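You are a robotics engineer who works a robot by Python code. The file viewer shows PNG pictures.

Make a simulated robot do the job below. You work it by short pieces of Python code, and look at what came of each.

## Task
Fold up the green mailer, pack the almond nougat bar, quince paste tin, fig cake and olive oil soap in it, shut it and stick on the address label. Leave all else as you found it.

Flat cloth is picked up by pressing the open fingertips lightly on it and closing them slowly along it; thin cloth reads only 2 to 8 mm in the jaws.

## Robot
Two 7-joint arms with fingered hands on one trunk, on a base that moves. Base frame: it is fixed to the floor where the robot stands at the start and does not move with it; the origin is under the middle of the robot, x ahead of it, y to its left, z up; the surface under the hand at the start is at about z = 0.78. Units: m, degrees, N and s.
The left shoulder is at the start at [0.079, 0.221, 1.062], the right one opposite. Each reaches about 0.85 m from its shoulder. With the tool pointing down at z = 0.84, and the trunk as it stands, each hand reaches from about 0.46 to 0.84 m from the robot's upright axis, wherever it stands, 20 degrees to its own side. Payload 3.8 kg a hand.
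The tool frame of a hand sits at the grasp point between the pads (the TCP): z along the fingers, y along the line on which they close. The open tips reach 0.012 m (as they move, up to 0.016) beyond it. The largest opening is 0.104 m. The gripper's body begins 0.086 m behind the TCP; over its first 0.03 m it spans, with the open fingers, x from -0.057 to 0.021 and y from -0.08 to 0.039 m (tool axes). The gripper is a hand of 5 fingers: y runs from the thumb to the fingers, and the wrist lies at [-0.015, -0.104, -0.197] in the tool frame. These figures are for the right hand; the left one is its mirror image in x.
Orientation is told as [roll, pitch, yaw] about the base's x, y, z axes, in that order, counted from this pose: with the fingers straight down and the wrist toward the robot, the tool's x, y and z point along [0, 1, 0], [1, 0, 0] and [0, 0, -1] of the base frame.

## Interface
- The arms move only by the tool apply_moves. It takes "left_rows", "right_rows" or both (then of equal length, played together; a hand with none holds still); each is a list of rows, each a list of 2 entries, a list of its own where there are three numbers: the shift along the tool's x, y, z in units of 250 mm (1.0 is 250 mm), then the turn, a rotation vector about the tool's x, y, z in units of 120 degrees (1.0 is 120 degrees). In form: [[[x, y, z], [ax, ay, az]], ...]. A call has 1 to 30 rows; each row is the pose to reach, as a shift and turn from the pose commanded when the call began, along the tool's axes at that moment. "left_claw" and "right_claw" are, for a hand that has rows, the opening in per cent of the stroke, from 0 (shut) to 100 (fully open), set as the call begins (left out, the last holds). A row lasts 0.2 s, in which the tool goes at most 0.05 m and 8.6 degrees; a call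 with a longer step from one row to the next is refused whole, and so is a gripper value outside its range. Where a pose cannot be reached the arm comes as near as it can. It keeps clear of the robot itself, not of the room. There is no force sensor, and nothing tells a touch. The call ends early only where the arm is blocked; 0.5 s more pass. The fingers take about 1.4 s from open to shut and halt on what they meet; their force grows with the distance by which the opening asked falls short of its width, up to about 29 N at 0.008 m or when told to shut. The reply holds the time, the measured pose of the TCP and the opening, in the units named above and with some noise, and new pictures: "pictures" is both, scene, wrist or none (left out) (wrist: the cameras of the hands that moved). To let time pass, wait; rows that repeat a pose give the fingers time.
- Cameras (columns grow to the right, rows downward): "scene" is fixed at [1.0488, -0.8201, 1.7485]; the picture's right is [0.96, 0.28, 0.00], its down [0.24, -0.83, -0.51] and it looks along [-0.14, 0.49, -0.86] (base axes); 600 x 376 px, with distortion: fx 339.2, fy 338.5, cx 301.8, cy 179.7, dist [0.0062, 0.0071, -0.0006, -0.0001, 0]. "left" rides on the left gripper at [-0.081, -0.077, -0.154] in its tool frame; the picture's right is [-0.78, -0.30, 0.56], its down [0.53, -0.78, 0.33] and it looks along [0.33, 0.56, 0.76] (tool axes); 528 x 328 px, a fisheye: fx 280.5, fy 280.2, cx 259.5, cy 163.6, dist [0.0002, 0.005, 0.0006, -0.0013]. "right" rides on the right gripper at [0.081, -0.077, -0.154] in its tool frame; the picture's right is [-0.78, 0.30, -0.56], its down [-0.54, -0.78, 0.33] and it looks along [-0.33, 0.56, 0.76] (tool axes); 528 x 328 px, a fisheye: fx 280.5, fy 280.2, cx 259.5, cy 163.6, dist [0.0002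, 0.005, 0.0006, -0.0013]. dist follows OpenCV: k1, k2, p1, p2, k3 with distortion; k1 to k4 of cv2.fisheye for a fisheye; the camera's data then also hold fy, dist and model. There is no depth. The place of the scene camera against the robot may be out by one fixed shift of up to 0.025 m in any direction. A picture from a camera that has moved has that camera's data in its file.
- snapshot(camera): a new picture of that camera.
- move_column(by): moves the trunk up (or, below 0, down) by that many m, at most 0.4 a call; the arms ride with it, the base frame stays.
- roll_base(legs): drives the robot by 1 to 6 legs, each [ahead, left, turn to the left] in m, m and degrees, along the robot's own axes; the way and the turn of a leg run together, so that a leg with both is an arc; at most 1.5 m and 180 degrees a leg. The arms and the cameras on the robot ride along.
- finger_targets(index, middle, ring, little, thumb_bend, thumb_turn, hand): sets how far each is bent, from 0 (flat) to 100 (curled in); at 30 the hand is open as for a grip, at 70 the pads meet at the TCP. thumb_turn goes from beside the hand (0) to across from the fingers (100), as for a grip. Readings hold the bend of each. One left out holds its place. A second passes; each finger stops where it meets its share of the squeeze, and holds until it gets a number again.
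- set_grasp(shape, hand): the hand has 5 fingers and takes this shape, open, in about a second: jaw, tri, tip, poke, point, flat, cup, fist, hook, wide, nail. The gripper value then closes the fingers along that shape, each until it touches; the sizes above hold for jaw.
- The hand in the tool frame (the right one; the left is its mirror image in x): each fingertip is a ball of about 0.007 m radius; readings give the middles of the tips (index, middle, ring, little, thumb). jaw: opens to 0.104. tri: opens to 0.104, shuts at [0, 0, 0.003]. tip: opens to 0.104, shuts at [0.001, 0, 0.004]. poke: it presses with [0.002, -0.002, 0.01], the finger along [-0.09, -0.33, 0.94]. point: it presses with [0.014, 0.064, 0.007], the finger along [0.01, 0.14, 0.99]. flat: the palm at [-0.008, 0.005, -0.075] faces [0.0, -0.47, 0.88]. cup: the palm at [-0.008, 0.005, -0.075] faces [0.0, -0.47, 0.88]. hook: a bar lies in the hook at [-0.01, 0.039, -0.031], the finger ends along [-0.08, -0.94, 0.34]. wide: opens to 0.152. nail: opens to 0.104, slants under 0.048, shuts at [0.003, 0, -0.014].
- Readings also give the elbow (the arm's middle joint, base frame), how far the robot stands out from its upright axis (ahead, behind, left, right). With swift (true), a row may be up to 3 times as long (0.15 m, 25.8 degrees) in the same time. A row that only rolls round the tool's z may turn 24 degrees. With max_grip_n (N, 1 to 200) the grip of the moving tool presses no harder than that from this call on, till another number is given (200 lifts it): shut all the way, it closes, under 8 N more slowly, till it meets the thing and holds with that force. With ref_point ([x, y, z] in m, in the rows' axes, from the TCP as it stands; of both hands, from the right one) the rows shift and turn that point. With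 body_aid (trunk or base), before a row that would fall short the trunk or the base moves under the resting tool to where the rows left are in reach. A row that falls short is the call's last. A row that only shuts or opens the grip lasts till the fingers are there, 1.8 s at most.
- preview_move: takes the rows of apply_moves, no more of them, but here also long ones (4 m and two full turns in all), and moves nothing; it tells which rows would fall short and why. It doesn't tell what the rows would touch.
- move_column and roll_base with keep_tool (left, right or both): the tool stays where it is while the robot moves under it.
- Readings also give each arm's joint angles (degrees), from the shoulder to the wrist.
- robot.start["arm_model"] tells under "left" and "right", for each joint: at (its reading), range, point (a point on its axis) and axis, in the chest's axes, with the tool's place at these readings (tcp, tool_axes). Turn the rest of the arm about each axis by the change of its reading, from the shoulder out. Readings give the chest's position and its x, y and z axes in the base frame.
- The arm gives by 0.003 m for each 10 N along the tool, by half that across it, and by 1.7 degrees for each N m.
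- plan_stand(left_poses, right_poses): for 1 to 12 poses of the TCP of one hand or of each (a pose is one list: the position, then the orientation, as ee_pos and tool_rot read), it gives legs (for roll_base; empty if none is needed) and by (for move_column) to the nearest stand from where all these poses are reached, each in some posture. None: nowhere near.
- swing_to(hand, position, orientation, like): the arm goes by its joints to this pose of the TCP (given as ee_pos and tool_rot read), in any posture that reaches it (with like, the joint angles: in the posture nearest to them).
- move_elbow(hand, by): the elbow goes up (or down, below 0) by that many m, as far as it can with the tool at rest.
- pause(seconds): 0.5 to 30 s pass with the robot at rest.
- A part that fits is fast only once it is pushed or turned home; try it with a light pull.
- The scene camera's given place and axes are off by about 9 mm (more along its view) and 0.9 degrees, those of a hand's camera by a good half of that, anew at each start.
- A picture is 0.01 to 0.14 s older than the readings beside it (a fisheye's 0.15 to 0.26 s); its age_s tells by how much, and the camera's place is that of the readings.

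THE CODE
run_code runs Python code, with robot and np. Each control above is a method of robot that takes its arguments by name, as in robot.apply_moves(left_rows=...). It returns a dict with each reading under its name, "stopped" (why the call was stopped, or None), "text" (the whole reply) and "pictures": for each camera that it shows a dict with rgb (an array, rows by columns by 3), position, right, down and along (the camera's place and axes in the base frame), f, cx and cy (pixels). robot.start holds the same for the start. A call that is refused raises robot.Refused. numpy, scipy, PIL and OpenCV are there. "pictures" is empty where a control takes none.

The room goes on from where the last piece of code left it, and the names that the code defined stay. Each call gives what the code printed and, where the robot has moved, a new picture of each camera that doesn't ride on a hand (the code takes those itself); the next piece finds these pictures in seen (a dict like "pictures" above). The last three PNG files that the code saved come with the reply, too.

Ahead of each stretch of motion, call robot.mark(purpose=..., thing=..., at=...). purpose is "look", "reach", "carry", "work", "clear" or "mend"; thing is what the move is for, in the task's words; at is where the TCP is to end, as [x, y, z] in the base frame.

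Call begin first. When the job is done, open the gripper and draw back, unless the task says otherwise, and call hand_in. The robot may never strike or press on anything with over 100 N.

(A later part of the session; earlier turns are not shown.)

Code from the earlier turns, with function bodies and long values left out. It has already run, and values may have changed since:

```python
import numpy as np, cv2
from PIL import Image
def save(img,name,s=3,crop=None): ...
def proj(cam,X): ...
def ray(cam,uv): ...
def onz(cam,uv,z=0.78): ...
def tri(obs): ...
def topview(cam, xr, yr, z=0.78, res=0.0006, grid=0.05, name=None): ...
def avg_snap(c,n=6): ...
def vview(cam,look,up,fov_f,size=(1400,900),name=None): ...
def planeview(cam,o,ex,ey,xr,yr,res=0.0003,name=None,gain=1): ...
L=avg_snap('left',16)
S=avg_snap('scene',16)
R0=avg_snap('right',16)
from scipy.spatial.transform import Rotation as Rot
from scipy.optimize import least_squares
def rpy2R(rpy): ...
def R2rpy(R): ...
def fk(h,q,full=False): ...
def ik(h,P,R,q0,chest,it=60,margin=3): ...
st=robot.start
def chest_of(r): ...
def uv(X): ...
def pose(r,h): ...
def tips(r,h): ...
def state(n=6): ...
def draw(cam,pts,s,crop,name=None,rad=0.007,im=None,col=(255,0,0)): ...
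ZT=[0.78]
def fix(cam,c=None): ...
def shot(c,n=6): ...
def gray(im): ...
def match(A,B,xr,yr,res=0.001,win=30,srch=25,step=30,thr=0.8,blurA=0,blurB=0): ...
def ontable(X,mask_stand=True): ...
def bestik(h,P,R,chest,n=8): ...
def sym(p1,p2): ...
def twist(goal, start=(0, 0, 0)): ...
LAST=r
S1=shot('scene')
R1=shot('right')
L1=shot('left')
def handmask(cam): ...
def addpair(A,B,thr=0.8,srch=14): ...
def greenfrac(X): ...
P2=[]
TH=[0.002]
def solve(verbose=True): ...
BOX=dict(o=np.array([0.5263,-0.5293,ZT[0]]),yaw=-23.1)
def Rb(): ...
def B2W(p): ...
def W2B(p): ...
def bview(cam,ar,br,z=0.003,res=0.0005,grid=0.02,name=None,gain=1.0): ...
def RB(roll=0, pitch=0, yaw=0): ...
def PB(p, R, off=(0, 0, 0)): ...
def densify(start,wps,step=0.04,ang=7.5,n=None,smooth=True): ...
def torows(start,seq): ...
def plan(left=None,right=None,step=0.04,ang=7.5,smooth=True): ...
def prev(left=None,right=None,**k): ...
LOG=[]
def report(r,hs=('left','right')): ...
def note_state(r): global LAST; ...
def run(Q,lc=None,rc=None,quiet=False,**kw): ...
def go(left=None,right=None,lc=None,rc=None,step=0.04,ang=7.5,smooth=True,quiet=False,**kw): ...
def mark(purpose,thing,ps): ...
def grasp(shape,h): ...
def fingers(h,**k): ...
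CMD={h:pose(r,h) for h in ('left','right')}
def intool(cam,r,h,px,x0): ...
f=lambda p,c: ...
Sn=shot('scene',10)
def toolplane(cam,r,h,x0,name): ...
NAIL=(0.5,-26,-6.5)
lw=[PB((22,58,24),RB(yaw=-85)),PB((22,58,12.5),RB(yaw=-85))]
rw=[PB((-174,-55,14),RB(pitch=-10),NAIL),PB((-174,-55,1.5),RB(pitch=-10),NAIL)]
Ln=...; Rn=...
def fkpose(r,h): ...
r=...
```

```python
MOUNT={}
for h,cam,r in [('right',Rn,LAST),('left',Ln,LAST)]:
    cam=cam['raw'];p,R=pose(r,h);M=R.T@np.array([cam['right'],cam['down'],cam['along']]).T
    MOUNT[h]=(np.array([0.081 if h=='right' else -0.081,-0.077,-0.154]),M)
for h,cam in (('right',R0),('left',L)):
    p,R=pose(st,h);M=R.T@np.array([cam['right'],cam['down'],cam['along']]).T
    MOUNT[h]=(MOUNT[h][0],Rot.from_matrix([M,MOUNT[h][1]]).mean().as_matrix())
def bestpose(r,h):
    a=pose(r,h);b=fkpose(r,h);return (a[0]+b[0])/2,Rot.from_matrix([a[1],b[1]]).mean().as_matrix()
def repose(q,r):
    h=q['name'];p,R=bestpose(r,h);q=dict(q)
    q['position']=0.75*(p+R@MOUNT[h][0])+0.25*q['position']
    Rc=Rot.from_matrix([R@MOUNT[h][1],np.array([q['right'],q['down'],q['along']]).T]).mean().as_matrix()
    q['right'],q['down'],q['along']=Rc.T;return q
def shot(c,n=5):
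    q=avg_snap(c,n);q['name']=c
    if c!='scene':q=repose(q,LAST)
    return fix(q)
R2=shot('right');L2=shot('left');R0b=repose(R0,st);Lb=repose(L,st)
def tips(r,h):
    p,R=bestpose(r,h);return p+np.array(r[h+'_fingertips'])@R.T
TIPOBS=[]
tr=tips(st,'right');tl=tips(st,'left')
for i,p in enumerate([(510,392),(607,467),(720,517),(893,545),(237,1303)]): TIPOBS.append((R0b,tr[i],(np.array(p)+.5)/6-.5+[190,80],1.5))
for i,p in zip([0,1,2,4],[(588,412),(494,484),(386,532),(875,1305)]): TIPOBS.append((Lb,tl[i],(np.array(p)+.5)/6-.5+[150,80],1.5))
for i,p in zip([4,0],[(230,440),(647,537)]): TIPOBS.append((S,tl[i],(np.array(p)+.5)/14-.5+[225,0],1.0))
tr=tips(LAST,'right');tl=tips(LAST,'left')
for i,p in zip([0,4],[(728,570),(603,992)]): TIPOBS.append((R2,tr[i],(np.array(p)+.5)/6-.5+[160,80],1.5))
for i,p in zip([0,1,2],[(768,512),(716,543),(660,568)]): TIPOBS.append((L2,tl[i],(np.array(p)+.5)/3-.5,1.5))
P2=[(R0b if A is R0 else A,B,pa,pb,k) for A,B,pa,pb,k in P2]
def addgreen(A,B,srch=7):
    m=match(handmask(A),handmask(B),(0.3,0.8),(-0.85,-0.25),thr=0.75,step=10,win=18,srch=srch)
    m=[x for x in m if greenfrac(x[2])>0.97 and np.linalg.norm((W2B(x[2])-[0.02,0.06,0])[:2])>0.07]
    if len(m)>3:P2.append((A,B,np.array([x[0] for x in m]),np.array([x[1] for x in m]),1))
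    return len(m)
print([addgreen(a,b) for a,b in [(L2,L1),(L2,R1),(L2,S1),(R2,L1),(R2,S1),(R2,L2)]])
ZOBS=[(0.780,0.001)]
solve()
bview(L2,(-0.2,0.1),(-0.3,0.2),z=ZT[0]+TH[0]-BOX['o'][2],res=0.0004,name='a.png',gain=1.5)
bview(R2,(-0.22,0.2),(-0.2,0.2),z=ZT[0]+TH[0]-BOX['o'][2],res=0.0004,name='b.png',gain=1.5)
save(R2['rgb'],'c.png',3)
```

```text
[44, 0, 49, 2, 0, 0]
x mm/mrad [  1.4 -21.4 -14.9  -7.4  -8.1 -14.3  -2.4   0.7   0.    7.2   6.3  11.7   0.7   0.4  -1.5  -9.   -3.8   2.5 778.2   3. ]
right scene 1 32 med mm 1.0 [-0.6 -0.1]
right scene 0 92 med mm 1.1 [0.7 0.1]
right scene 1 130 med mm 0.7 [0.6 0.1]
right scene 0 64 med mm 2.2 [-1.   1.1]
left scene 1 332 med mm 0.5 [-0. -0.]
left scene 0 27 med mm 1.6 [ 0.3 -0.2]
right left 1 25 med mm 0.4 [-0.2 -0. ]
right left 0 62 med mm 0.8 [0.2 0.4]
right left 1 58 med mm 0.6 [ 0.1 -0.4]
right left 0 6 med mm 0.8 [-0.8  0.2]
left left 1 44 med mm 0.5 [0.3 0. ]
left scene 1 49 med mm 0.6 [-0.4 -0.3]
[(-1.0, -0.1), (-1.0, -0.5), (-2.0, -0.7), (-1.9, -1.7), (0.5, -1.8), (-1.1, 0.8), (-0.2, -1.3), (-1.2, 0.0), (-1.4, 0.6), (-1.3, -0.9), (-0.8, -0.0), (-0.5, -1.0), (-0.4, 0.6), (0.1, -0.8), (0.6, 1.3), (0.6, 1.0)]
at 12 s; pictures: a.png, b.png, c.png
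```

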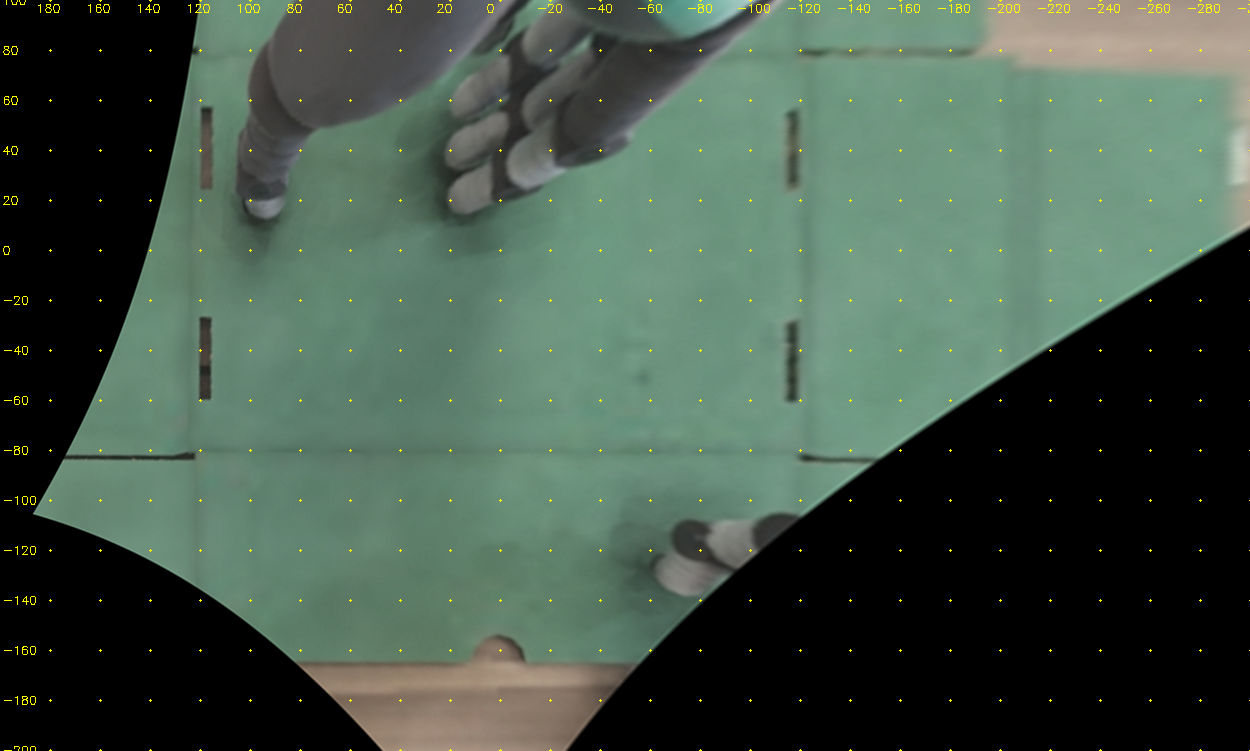

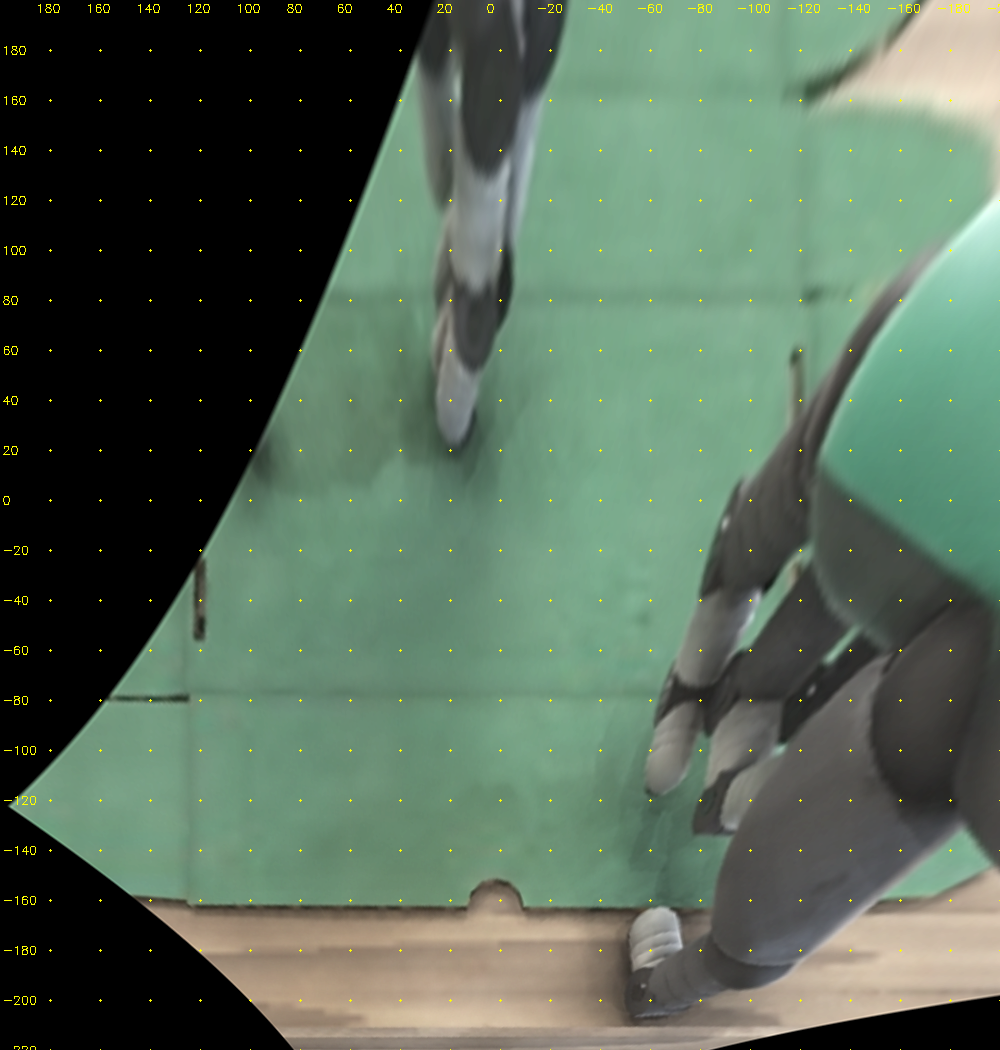

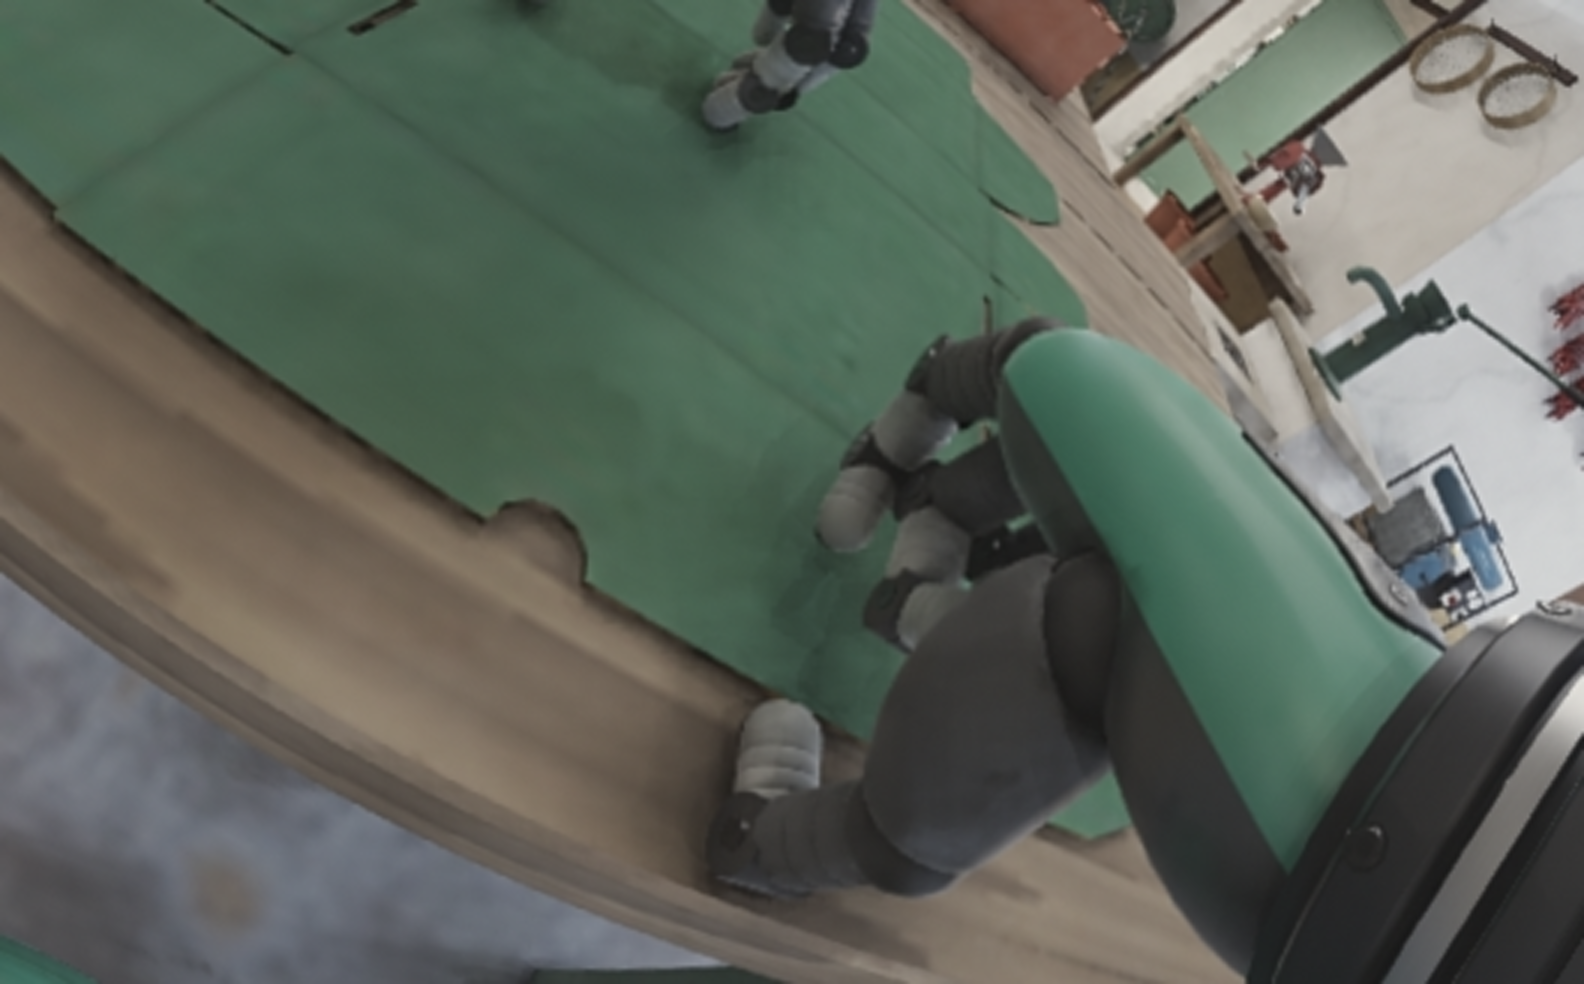

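```python
lw=[PB((22,58,15.5),RB(yaw=-85))]
rw=[PB((-152,-55,2.0),RB(pitch=-10),NAIL)]
mark('work','green mailer',rw[-1])
go(lw,rw,step=0.005)
R3=shot('right');L3=shot('left');save(R3['rgb'],'a.png',3);save(L3['rgb'],'b.png',3)
```

```text
MSG ["left joints allow a turn about the tool's z of: [20.0, -170.0]", "right joints allow a turn about the tool's z of: [80.0, -260.0]"]
left tcp [20.3 58.4 17.2] err [-1.7  0.4  1.7] [ 0.  -0.3  0.1] w 0.0581 bend [49.0, 47.0, 46.0, 46.0, 47.0, 100.0] q [54.7, 10.5, -37.9, 55.9, 66.8, -76.1, -65.2]
   tips [[17.5, 23.2, 13.8], [34.6, 22.7, 13.7], [51.0, 21.9, 17.6], [65.9, 22.6, 29.3], [16.8, 94.8, 14.9]]
right tcp [-125.2  -56.     2. ] err [ 0.1 -0.5  1.8] [-0.1 -0.1 -0. ] w 0.0399 bend [64.0, 93.0, 95.0, 96.0, 43.0, 100.0] q [15.5, 32.4, -49.2, 121.3, -11.6, -74.7, 59.3]
   tips [[-101.3, -54.8, 19.2], [-137.3, -66.1, 47.6], [-142.5, -81.6, 54.4], [-144.0, -92.0, 61.9], [-155.8, -55.0, 12.2]]
at 13 s; pictures: scene, a.png, b.png
```

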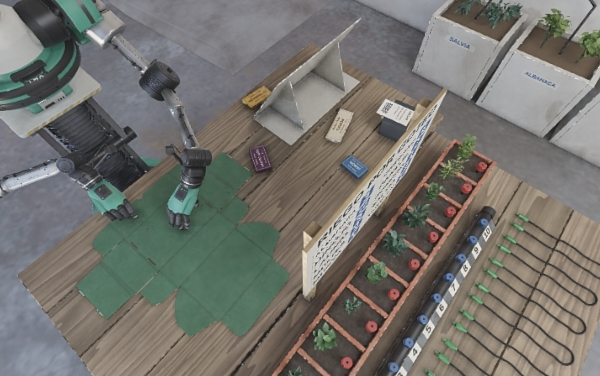

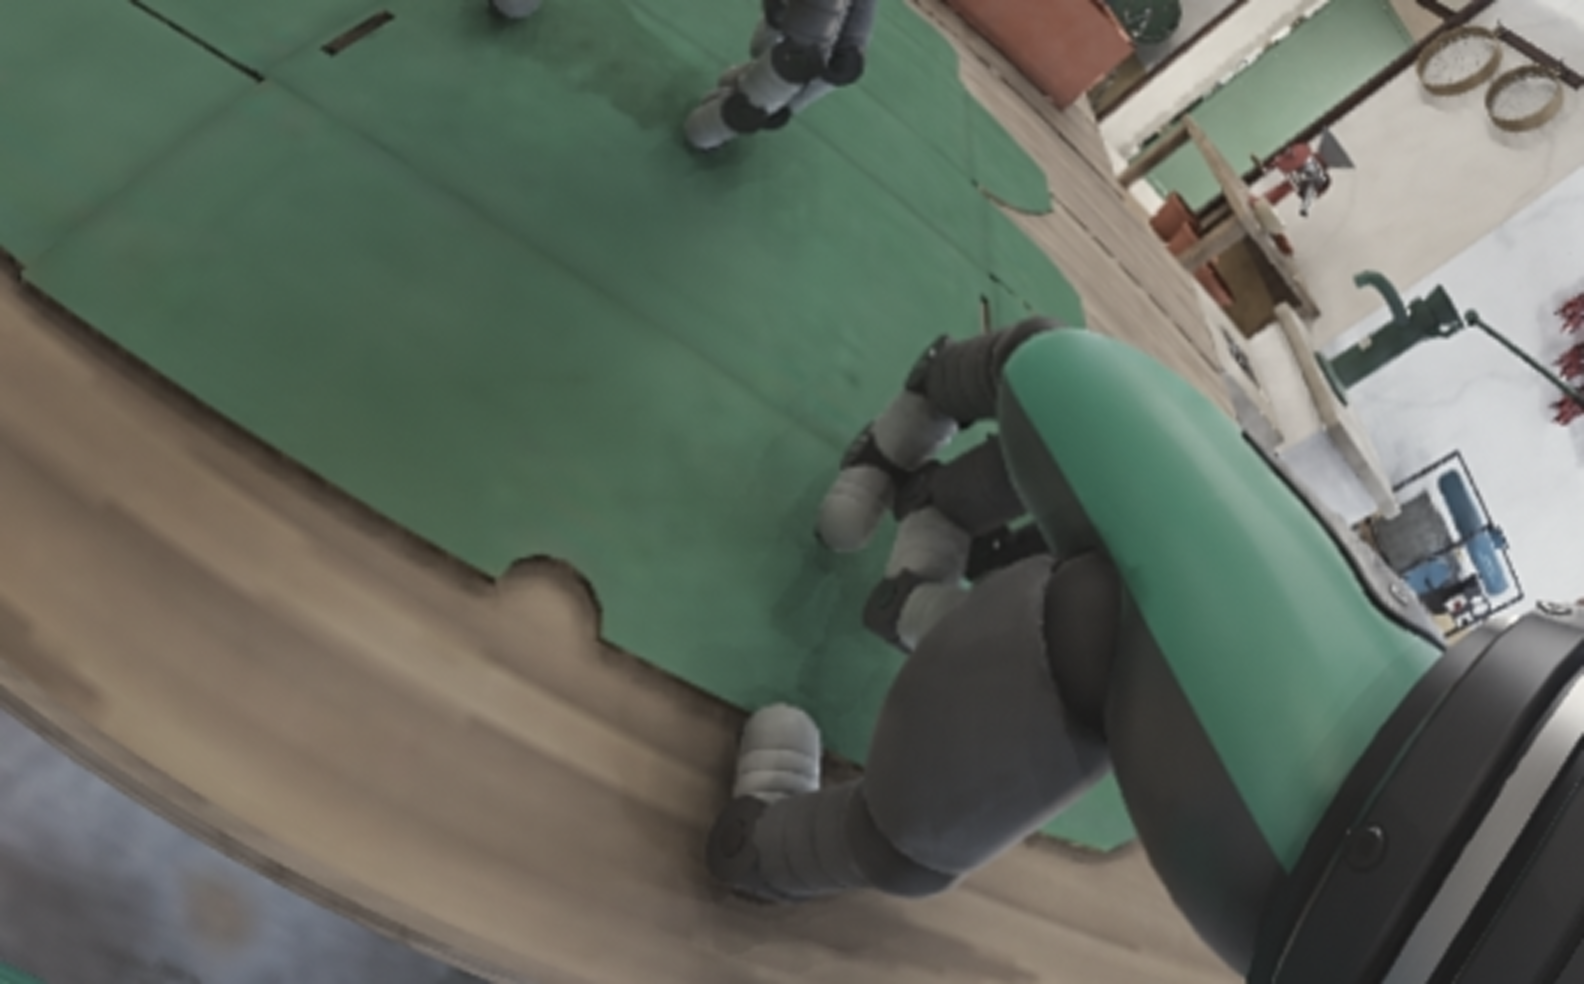

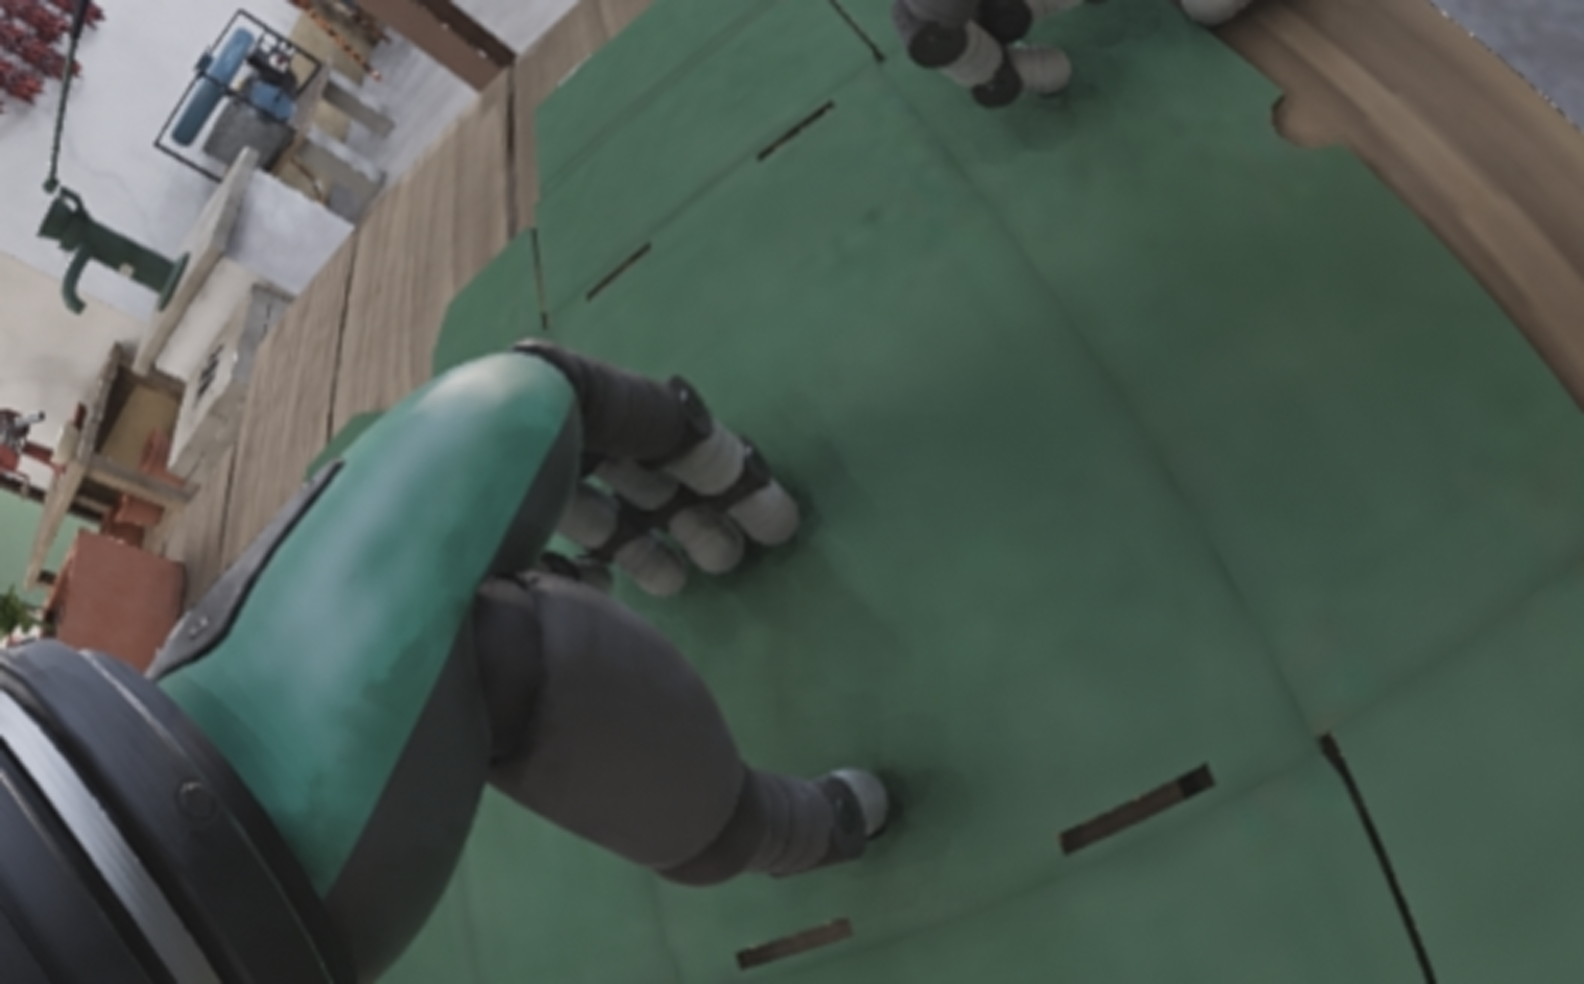

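```python
BOX['o'][2]=0.780
ZM=2.3
def hingeT(p,ax,deg):
    R=Rot.from_rotvec(np.array(ax,float)*np.radians(deg)).as_matrix();T=np.eye(4);T[:3,:3]=R;p=np.array([p[0],p[1],ZM]);T[:3,3]=p-R@p;return T
PAN={}
def addp(n,par,p,ax,poly):PAN[n]=(par,p,ax,np.array([[a,b,ZM] for a,b in poly],float))
addp('base',None,(0,0),(1,0,0),[(-79.5,-122.5),(-79.5,122.5),(79.5,122.5),(79.5,-122.5)])
addp('F','base',(-79.5,0),(0,1,0),[(-79.5,-121),(-163,-121),(-163,-11),(-153,0),(-163,11),(-163,121),(-79.5,121)])
addp('B','base',(79.5,0),(0,-1,0),[(79.5,-121),(163,-121),(163,121),(79.5,121)])
addp('lid','B',(163,0),(0,-1,0),[(163,-112),(317,-112),(317,112),(163,112)])
addp('tuck','lid',(317,0),(0,-1,0),[(317,-108),(380,-108),(394,-95),(394,95),(380,108),(317,108)])
for s,n in ((1,'L'),(-1,'R')):
    m=lambda P_:[(a,s*b) for a,b in P_]
    addp('eF'+n,'F',(0,s*120.5),(s,0,0),m([(-83,120.5),(-83,196),(-146,196),(-158,170),(-160.5,120.5)]))
    addp('eB'+n,'B',(0,s*120.5),(s,0,0),m([(83,120.5),(83,196),(145,196),(157,170),(160,120.5)]))
    addp('d'+n,'lid',(0,s*112),(s,0,0),m([(165,112),(168,126),(178,145),(195,163),(230,187),(286,187),(310,112)]))
    addp('o'+n,'base',(0,s*122.5),(s,0,0),m([(-81,122.5),(-81,207),(81,207),(81,122.5)]))
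    addp('s'+n,'o'+n,(0,s*207),(s,0,0),m([(-77,207),(-77,214.5),(77,214.5),(77,207)]))
    addp('i'+n,'s'+n,(0,s*214.5),(s,0,0),m([(-77,214.5),(-74,295),(74,295),(77,214.5)]))
    for k,(a0,a1) in enumerate(((26,58),(-58,-26))):addp('slot%d'%k+n,'base',(0,0),(1,0,0),m([(a0,115.5),(a1,115.5),(a1,119.5),(a0,119.5)]))
ANG={}
def panT(n,A=None):
    A=ANG if A is None else A
    par,p,ax,_=PAN[n]
    return np.eye(4) if par is None else panT(par,A)@hingeT(p,ax,A.get(n,0))
def ppt(n,ab,off=0,A=None):
    T=panT(n,A);ab=np.atleast_2d(ab);X=np.c_[ab[:,:2],np.full(len(ab),ZM+off)]@T[:3,:3].T+T[:3,3]
    return X[0] if len(X)==1 else X
def overlay(cam,name=None,s=3,crop=None,A=None,only=None,gain=1.25,pts=None):
    cam=fix(cam);H,W=cam['rgb'].shape[:2];x0,y0,x1,y1=crop or (0,0,W,H)
    im=cv2.resize(cam['rgb'][y0:y1,x0:x1],None,fx=s,fy=s,interpolation=cv2.INTER_CUBIC);im=np.clip(im*gain,0,255).astype(np.uint8)
    for n in (PAN if only is None else only):
        X=ppt(n,PAN[n][3],0,A);X=np.r_[X,X[:1]]
        for a,b in zip(X[:-1],X[1:]):
            k=max(2,int(np.linalg.norm(b-a)/4));W_=B2W(np.linspace(a,b,k)/1000)
            W_=W_[(W_-cam['position'])@cam['along']>0.005]
            if len(W_)==0:continue
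            for p in (proj(cam,W_)-[x0,y0]+.5)*s-.5:
                if abs(p).max()<5000:cv2.circle(im,(int(round(p[0])),int(round(p[1]))),1,(255,60,60),-1)
    if pts is not None: draw(cam,pts,s,(x0,y0,x1,y1),im=im,col=(0,255,255))
    if name:Image.fromarray(im).save(name)
    return im
def fitbox(obs,free=('x','y','yaw'),s=3,verbose=True):
    # obs: (cam,panel,(a,b),(px,py)[,scale,offset])
    def setx(x):
        for k,v in zip(free,x):
            if k=='x':BOX['o'][0]=v/1000
            elif k=='y':BOX['o'][1]=v/1000
            elif k=='yaw':BOX['yaw']=v
            else:ANG[k]=v
    x0=[BOX['o'][0]*1000 if k=='x' else BOX['o'][1]*1000 if k=='y' else BOX['yaw'] if k=='yaw' else ANG.get(k,0) for k in free]
    def res(x):
        setx(x);o=[]
        for ob in obs:
            cam,n,ab,px=ob[:4];sc=ob[4] if len(ob)>4 else s;of=ob[5] if len(ob)>5 else (0,0)
            o+=list(proj(fix(cam),B2W(ppt(n,ab)/1000))[0]-((np.array(px)+.5)/sc-.5+of))
        return np.array(o)
    r=least_squares(res,np.array(x0,float),loss='soft_l1',diff_step=None,x_scale=1.0);setx(r.x)
    if verbose:print(dict(zip(free,r.x.round(1).tolist())),'res px',r.fun.round(1).tolist())
fitbox([(L3,'base',(-82,122),(1325,735)),(L3,'base',(-82,-121),(881,58)),(L3,'base',(-58,117.5),(1208,775)),(L3,'base',(-26,117.5),(1064,843)),(L3,'base',(26,117.5),(848,927)),(L3,'base',(58,117.5),(740,960)),(L3,'base',(-58,-117.5),(831,104)),(L3,'base',(58,-117.5),(589,298)),(R3,'base',(-82,122),(262,78)),(R3,'F',(-163,-11),(600,638)),(R3,'F',(-163,11),(497,578))])
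S3=shot('scene');overlay(S3,'a.png',6,(60,140,300,345));overlay(R3,'b.png');overlay(L3,'c.png')
report(LAST)
```

```text
{'x': 537.4, 'y': -531.4, 'yaw': -20.6} res px [1.0, -0.2, -0.7, -0.6, -0.3, -0.2, -1.2, 0.6, -0.7, 0.5, -1.4, 1.0, -1.5, -1.0, -2.2, -0.5, -1.3, 2.8, -0.7, 0.3, -0.1, 2.1]
left tcp [11.7 55.5 14.1] err [-1.6  0.4  1.7] [ 0.  -0.3  0.1] w 0.0581 bend [49.0, 47.0, 46.0, 46.0, 47.0, 100.0] q [54.7, 10.5, -37.9, 55.9, 66.8, -76.1, -65.2]
   tips [[7.4, 20.5, 10.7], [24.5, 19.3, 10.6], [40.8, 17.7, 14.5], [55.7, 17.8, 26.2], [9.8, 92.1, 11.8]]
right tcp [-138.6  -52.5   -1.1] err [ 0.1 -0.5  1.8] [-0.1 -0.1 -0. ] w 0.0399 bend [64.0, 93.0, 95.0, 96.0, 43.0, 100.0] q [15.5, 32.4, -49.2, 121.3, -11.6, -74.7, 59.3]
   tips [[-114.6, -52.3, 16.2], [-151.1, -62.0, 44.6], [-156.9, -77.3, 51.4], [-158.9, -87.7, 58.9], [-169.1, -50.2, 9.2]]
at 13 s; pictures: a.png, b.png, c.png
```

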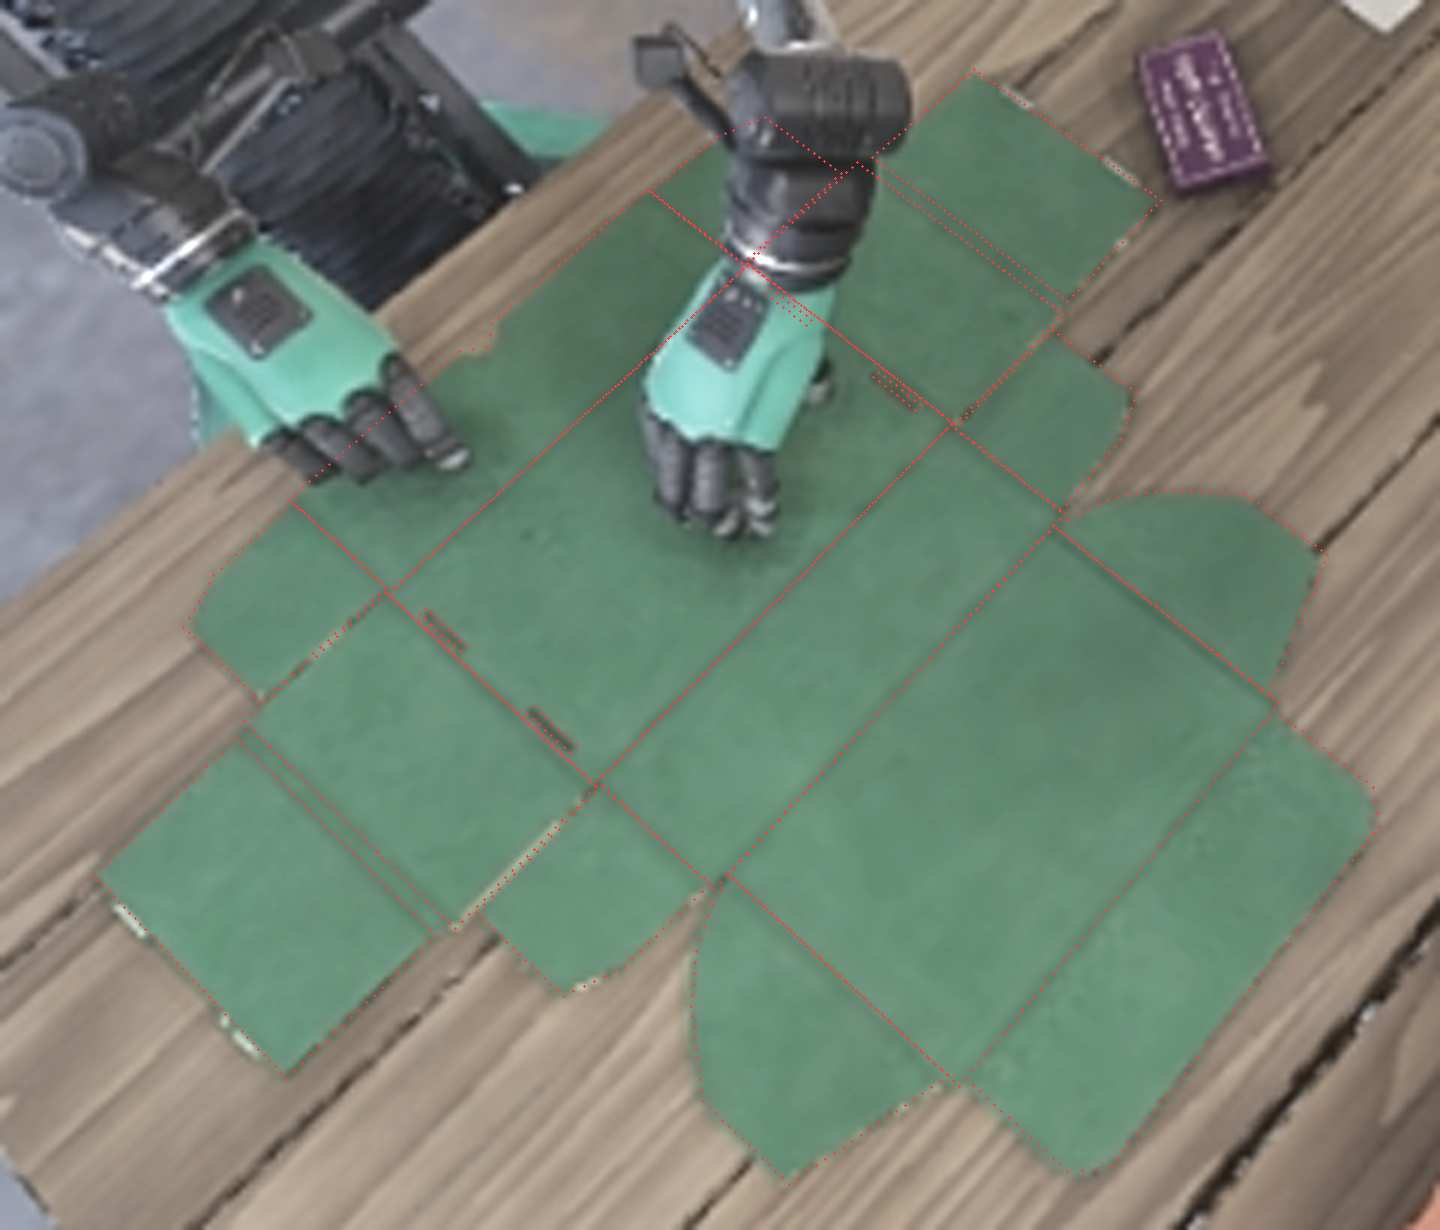

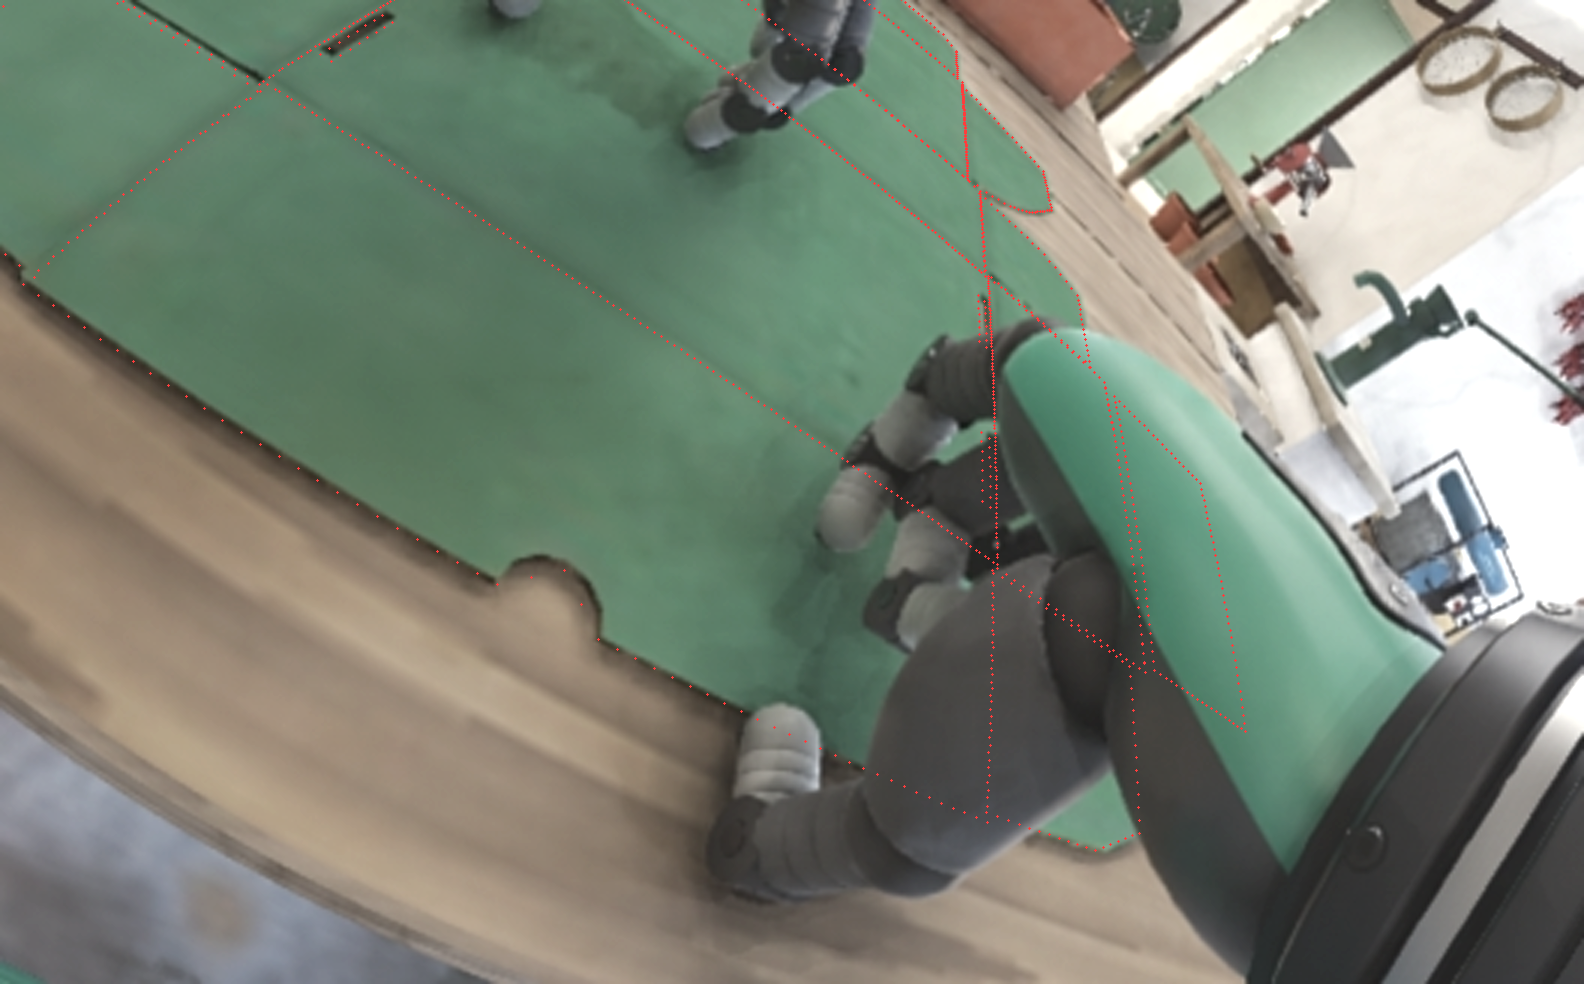

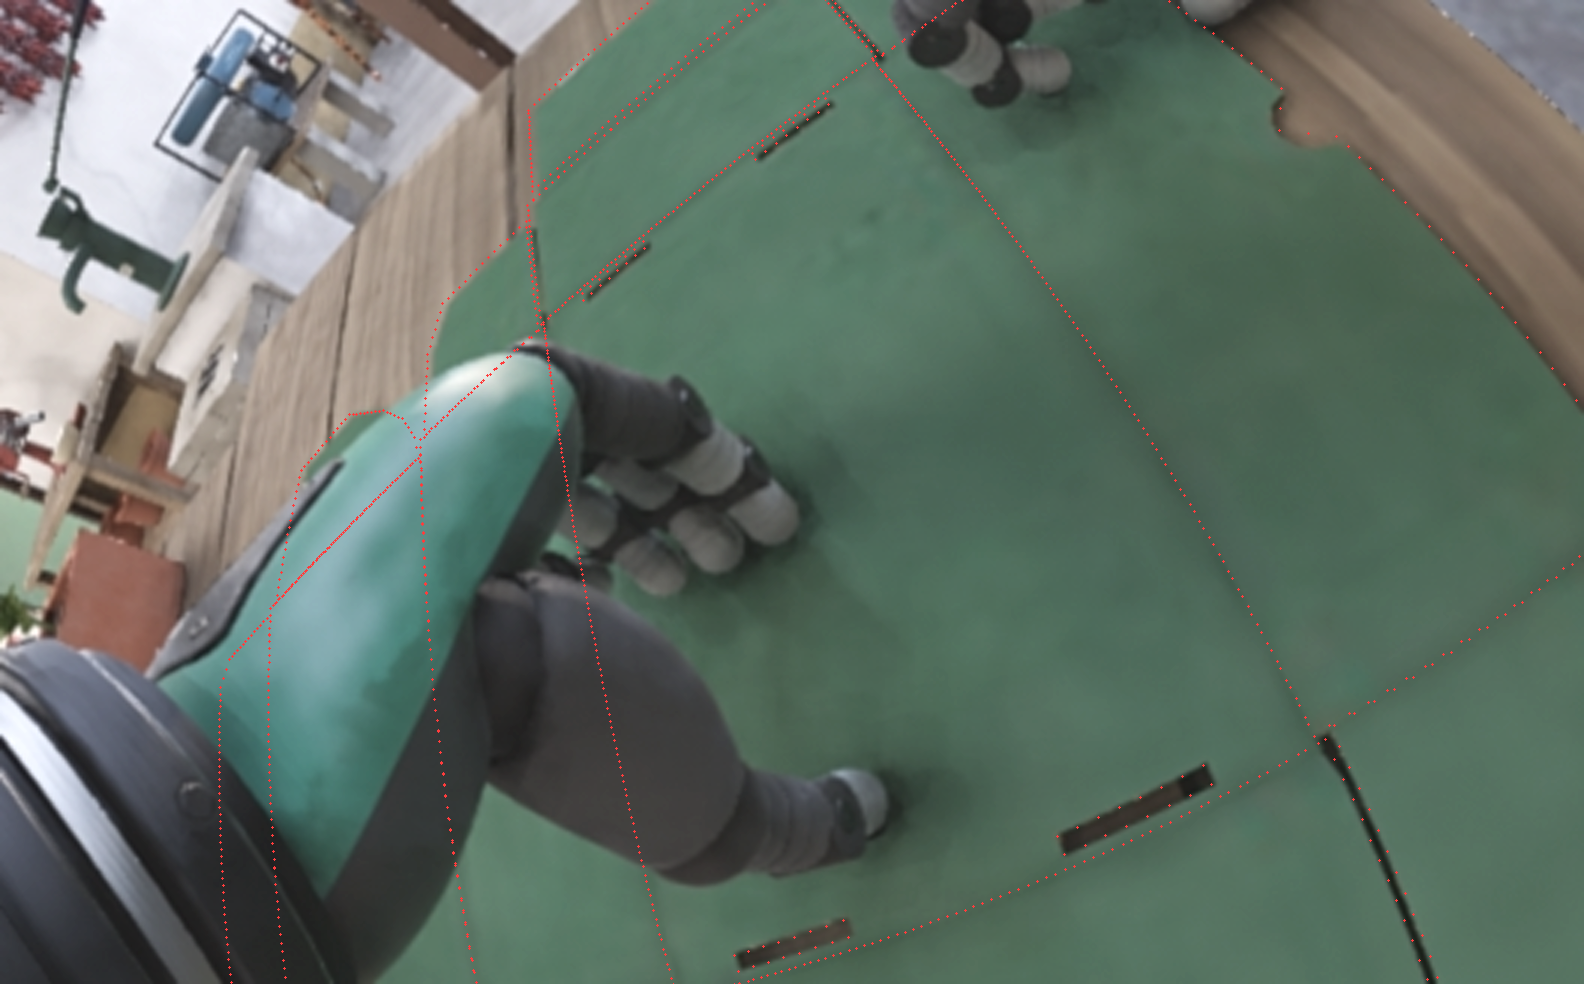

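```python
def shift(h,d,base=None):
    p,R=CMD[h] if base is None else base;return (p+Rb()@np.array(d,float)/1000,R)
lw=[shift('left',(0,0,-1.5))]
rw=[shift('right',(1.5,0,5)),shift('right',(3.5,0,14))]
mark('work','green mailer',rw[-1])
go(lw,rw,step=0.004)
R3=shot('right');L3=shot('left');overlay(R3,'b.png');overlay(L3,'c.png')
```

```text
MSG ["left joints allow a turn about the tool's z of: [20.0, -170.0]", "right joints allow a turn about the tool's z of: [80.0, -260.0]"]
left tcp [12.3 55.6 14.9] err [-1.1  0.5  4. ] [ 0.  -0.1  0. ] w 0.0574 bend [48.0, 47.0, 46.0, 47.0, 49.0, 100.0] q [54.9, 10.3, -38.0, 55.3, 66.9, -76.2, -65.4]
   tips [[7.5, 20.6, 10.5], [23.3, 18.1, 11.3], [40.9, 17.7, 14.1], [55.3, 19.1, 25.7], [10.0, 92.1, 11.6]]
right tcp [-134.6  -53.3   12.8] err [ 0.5 -1.3  1.7] [-0.1 -0.2 -0. ] w 0.0399 bend [64.0, 93.0, 95.0, 96.0, 44.0, 100.0] q [16.6, 32.2, -48.3, 122.7, -10.1, -76.6, 57.9]
   tips [[-110.6, -53.0, 30.7], [-147.1, -62.6, 59.0], [-153.0, -77.9, 65.8], [-155.0, -88.3, 73.3], [-163.6, -50.7, 23.0]]
at 15 s; pictures: scene, b.png, c.png
```

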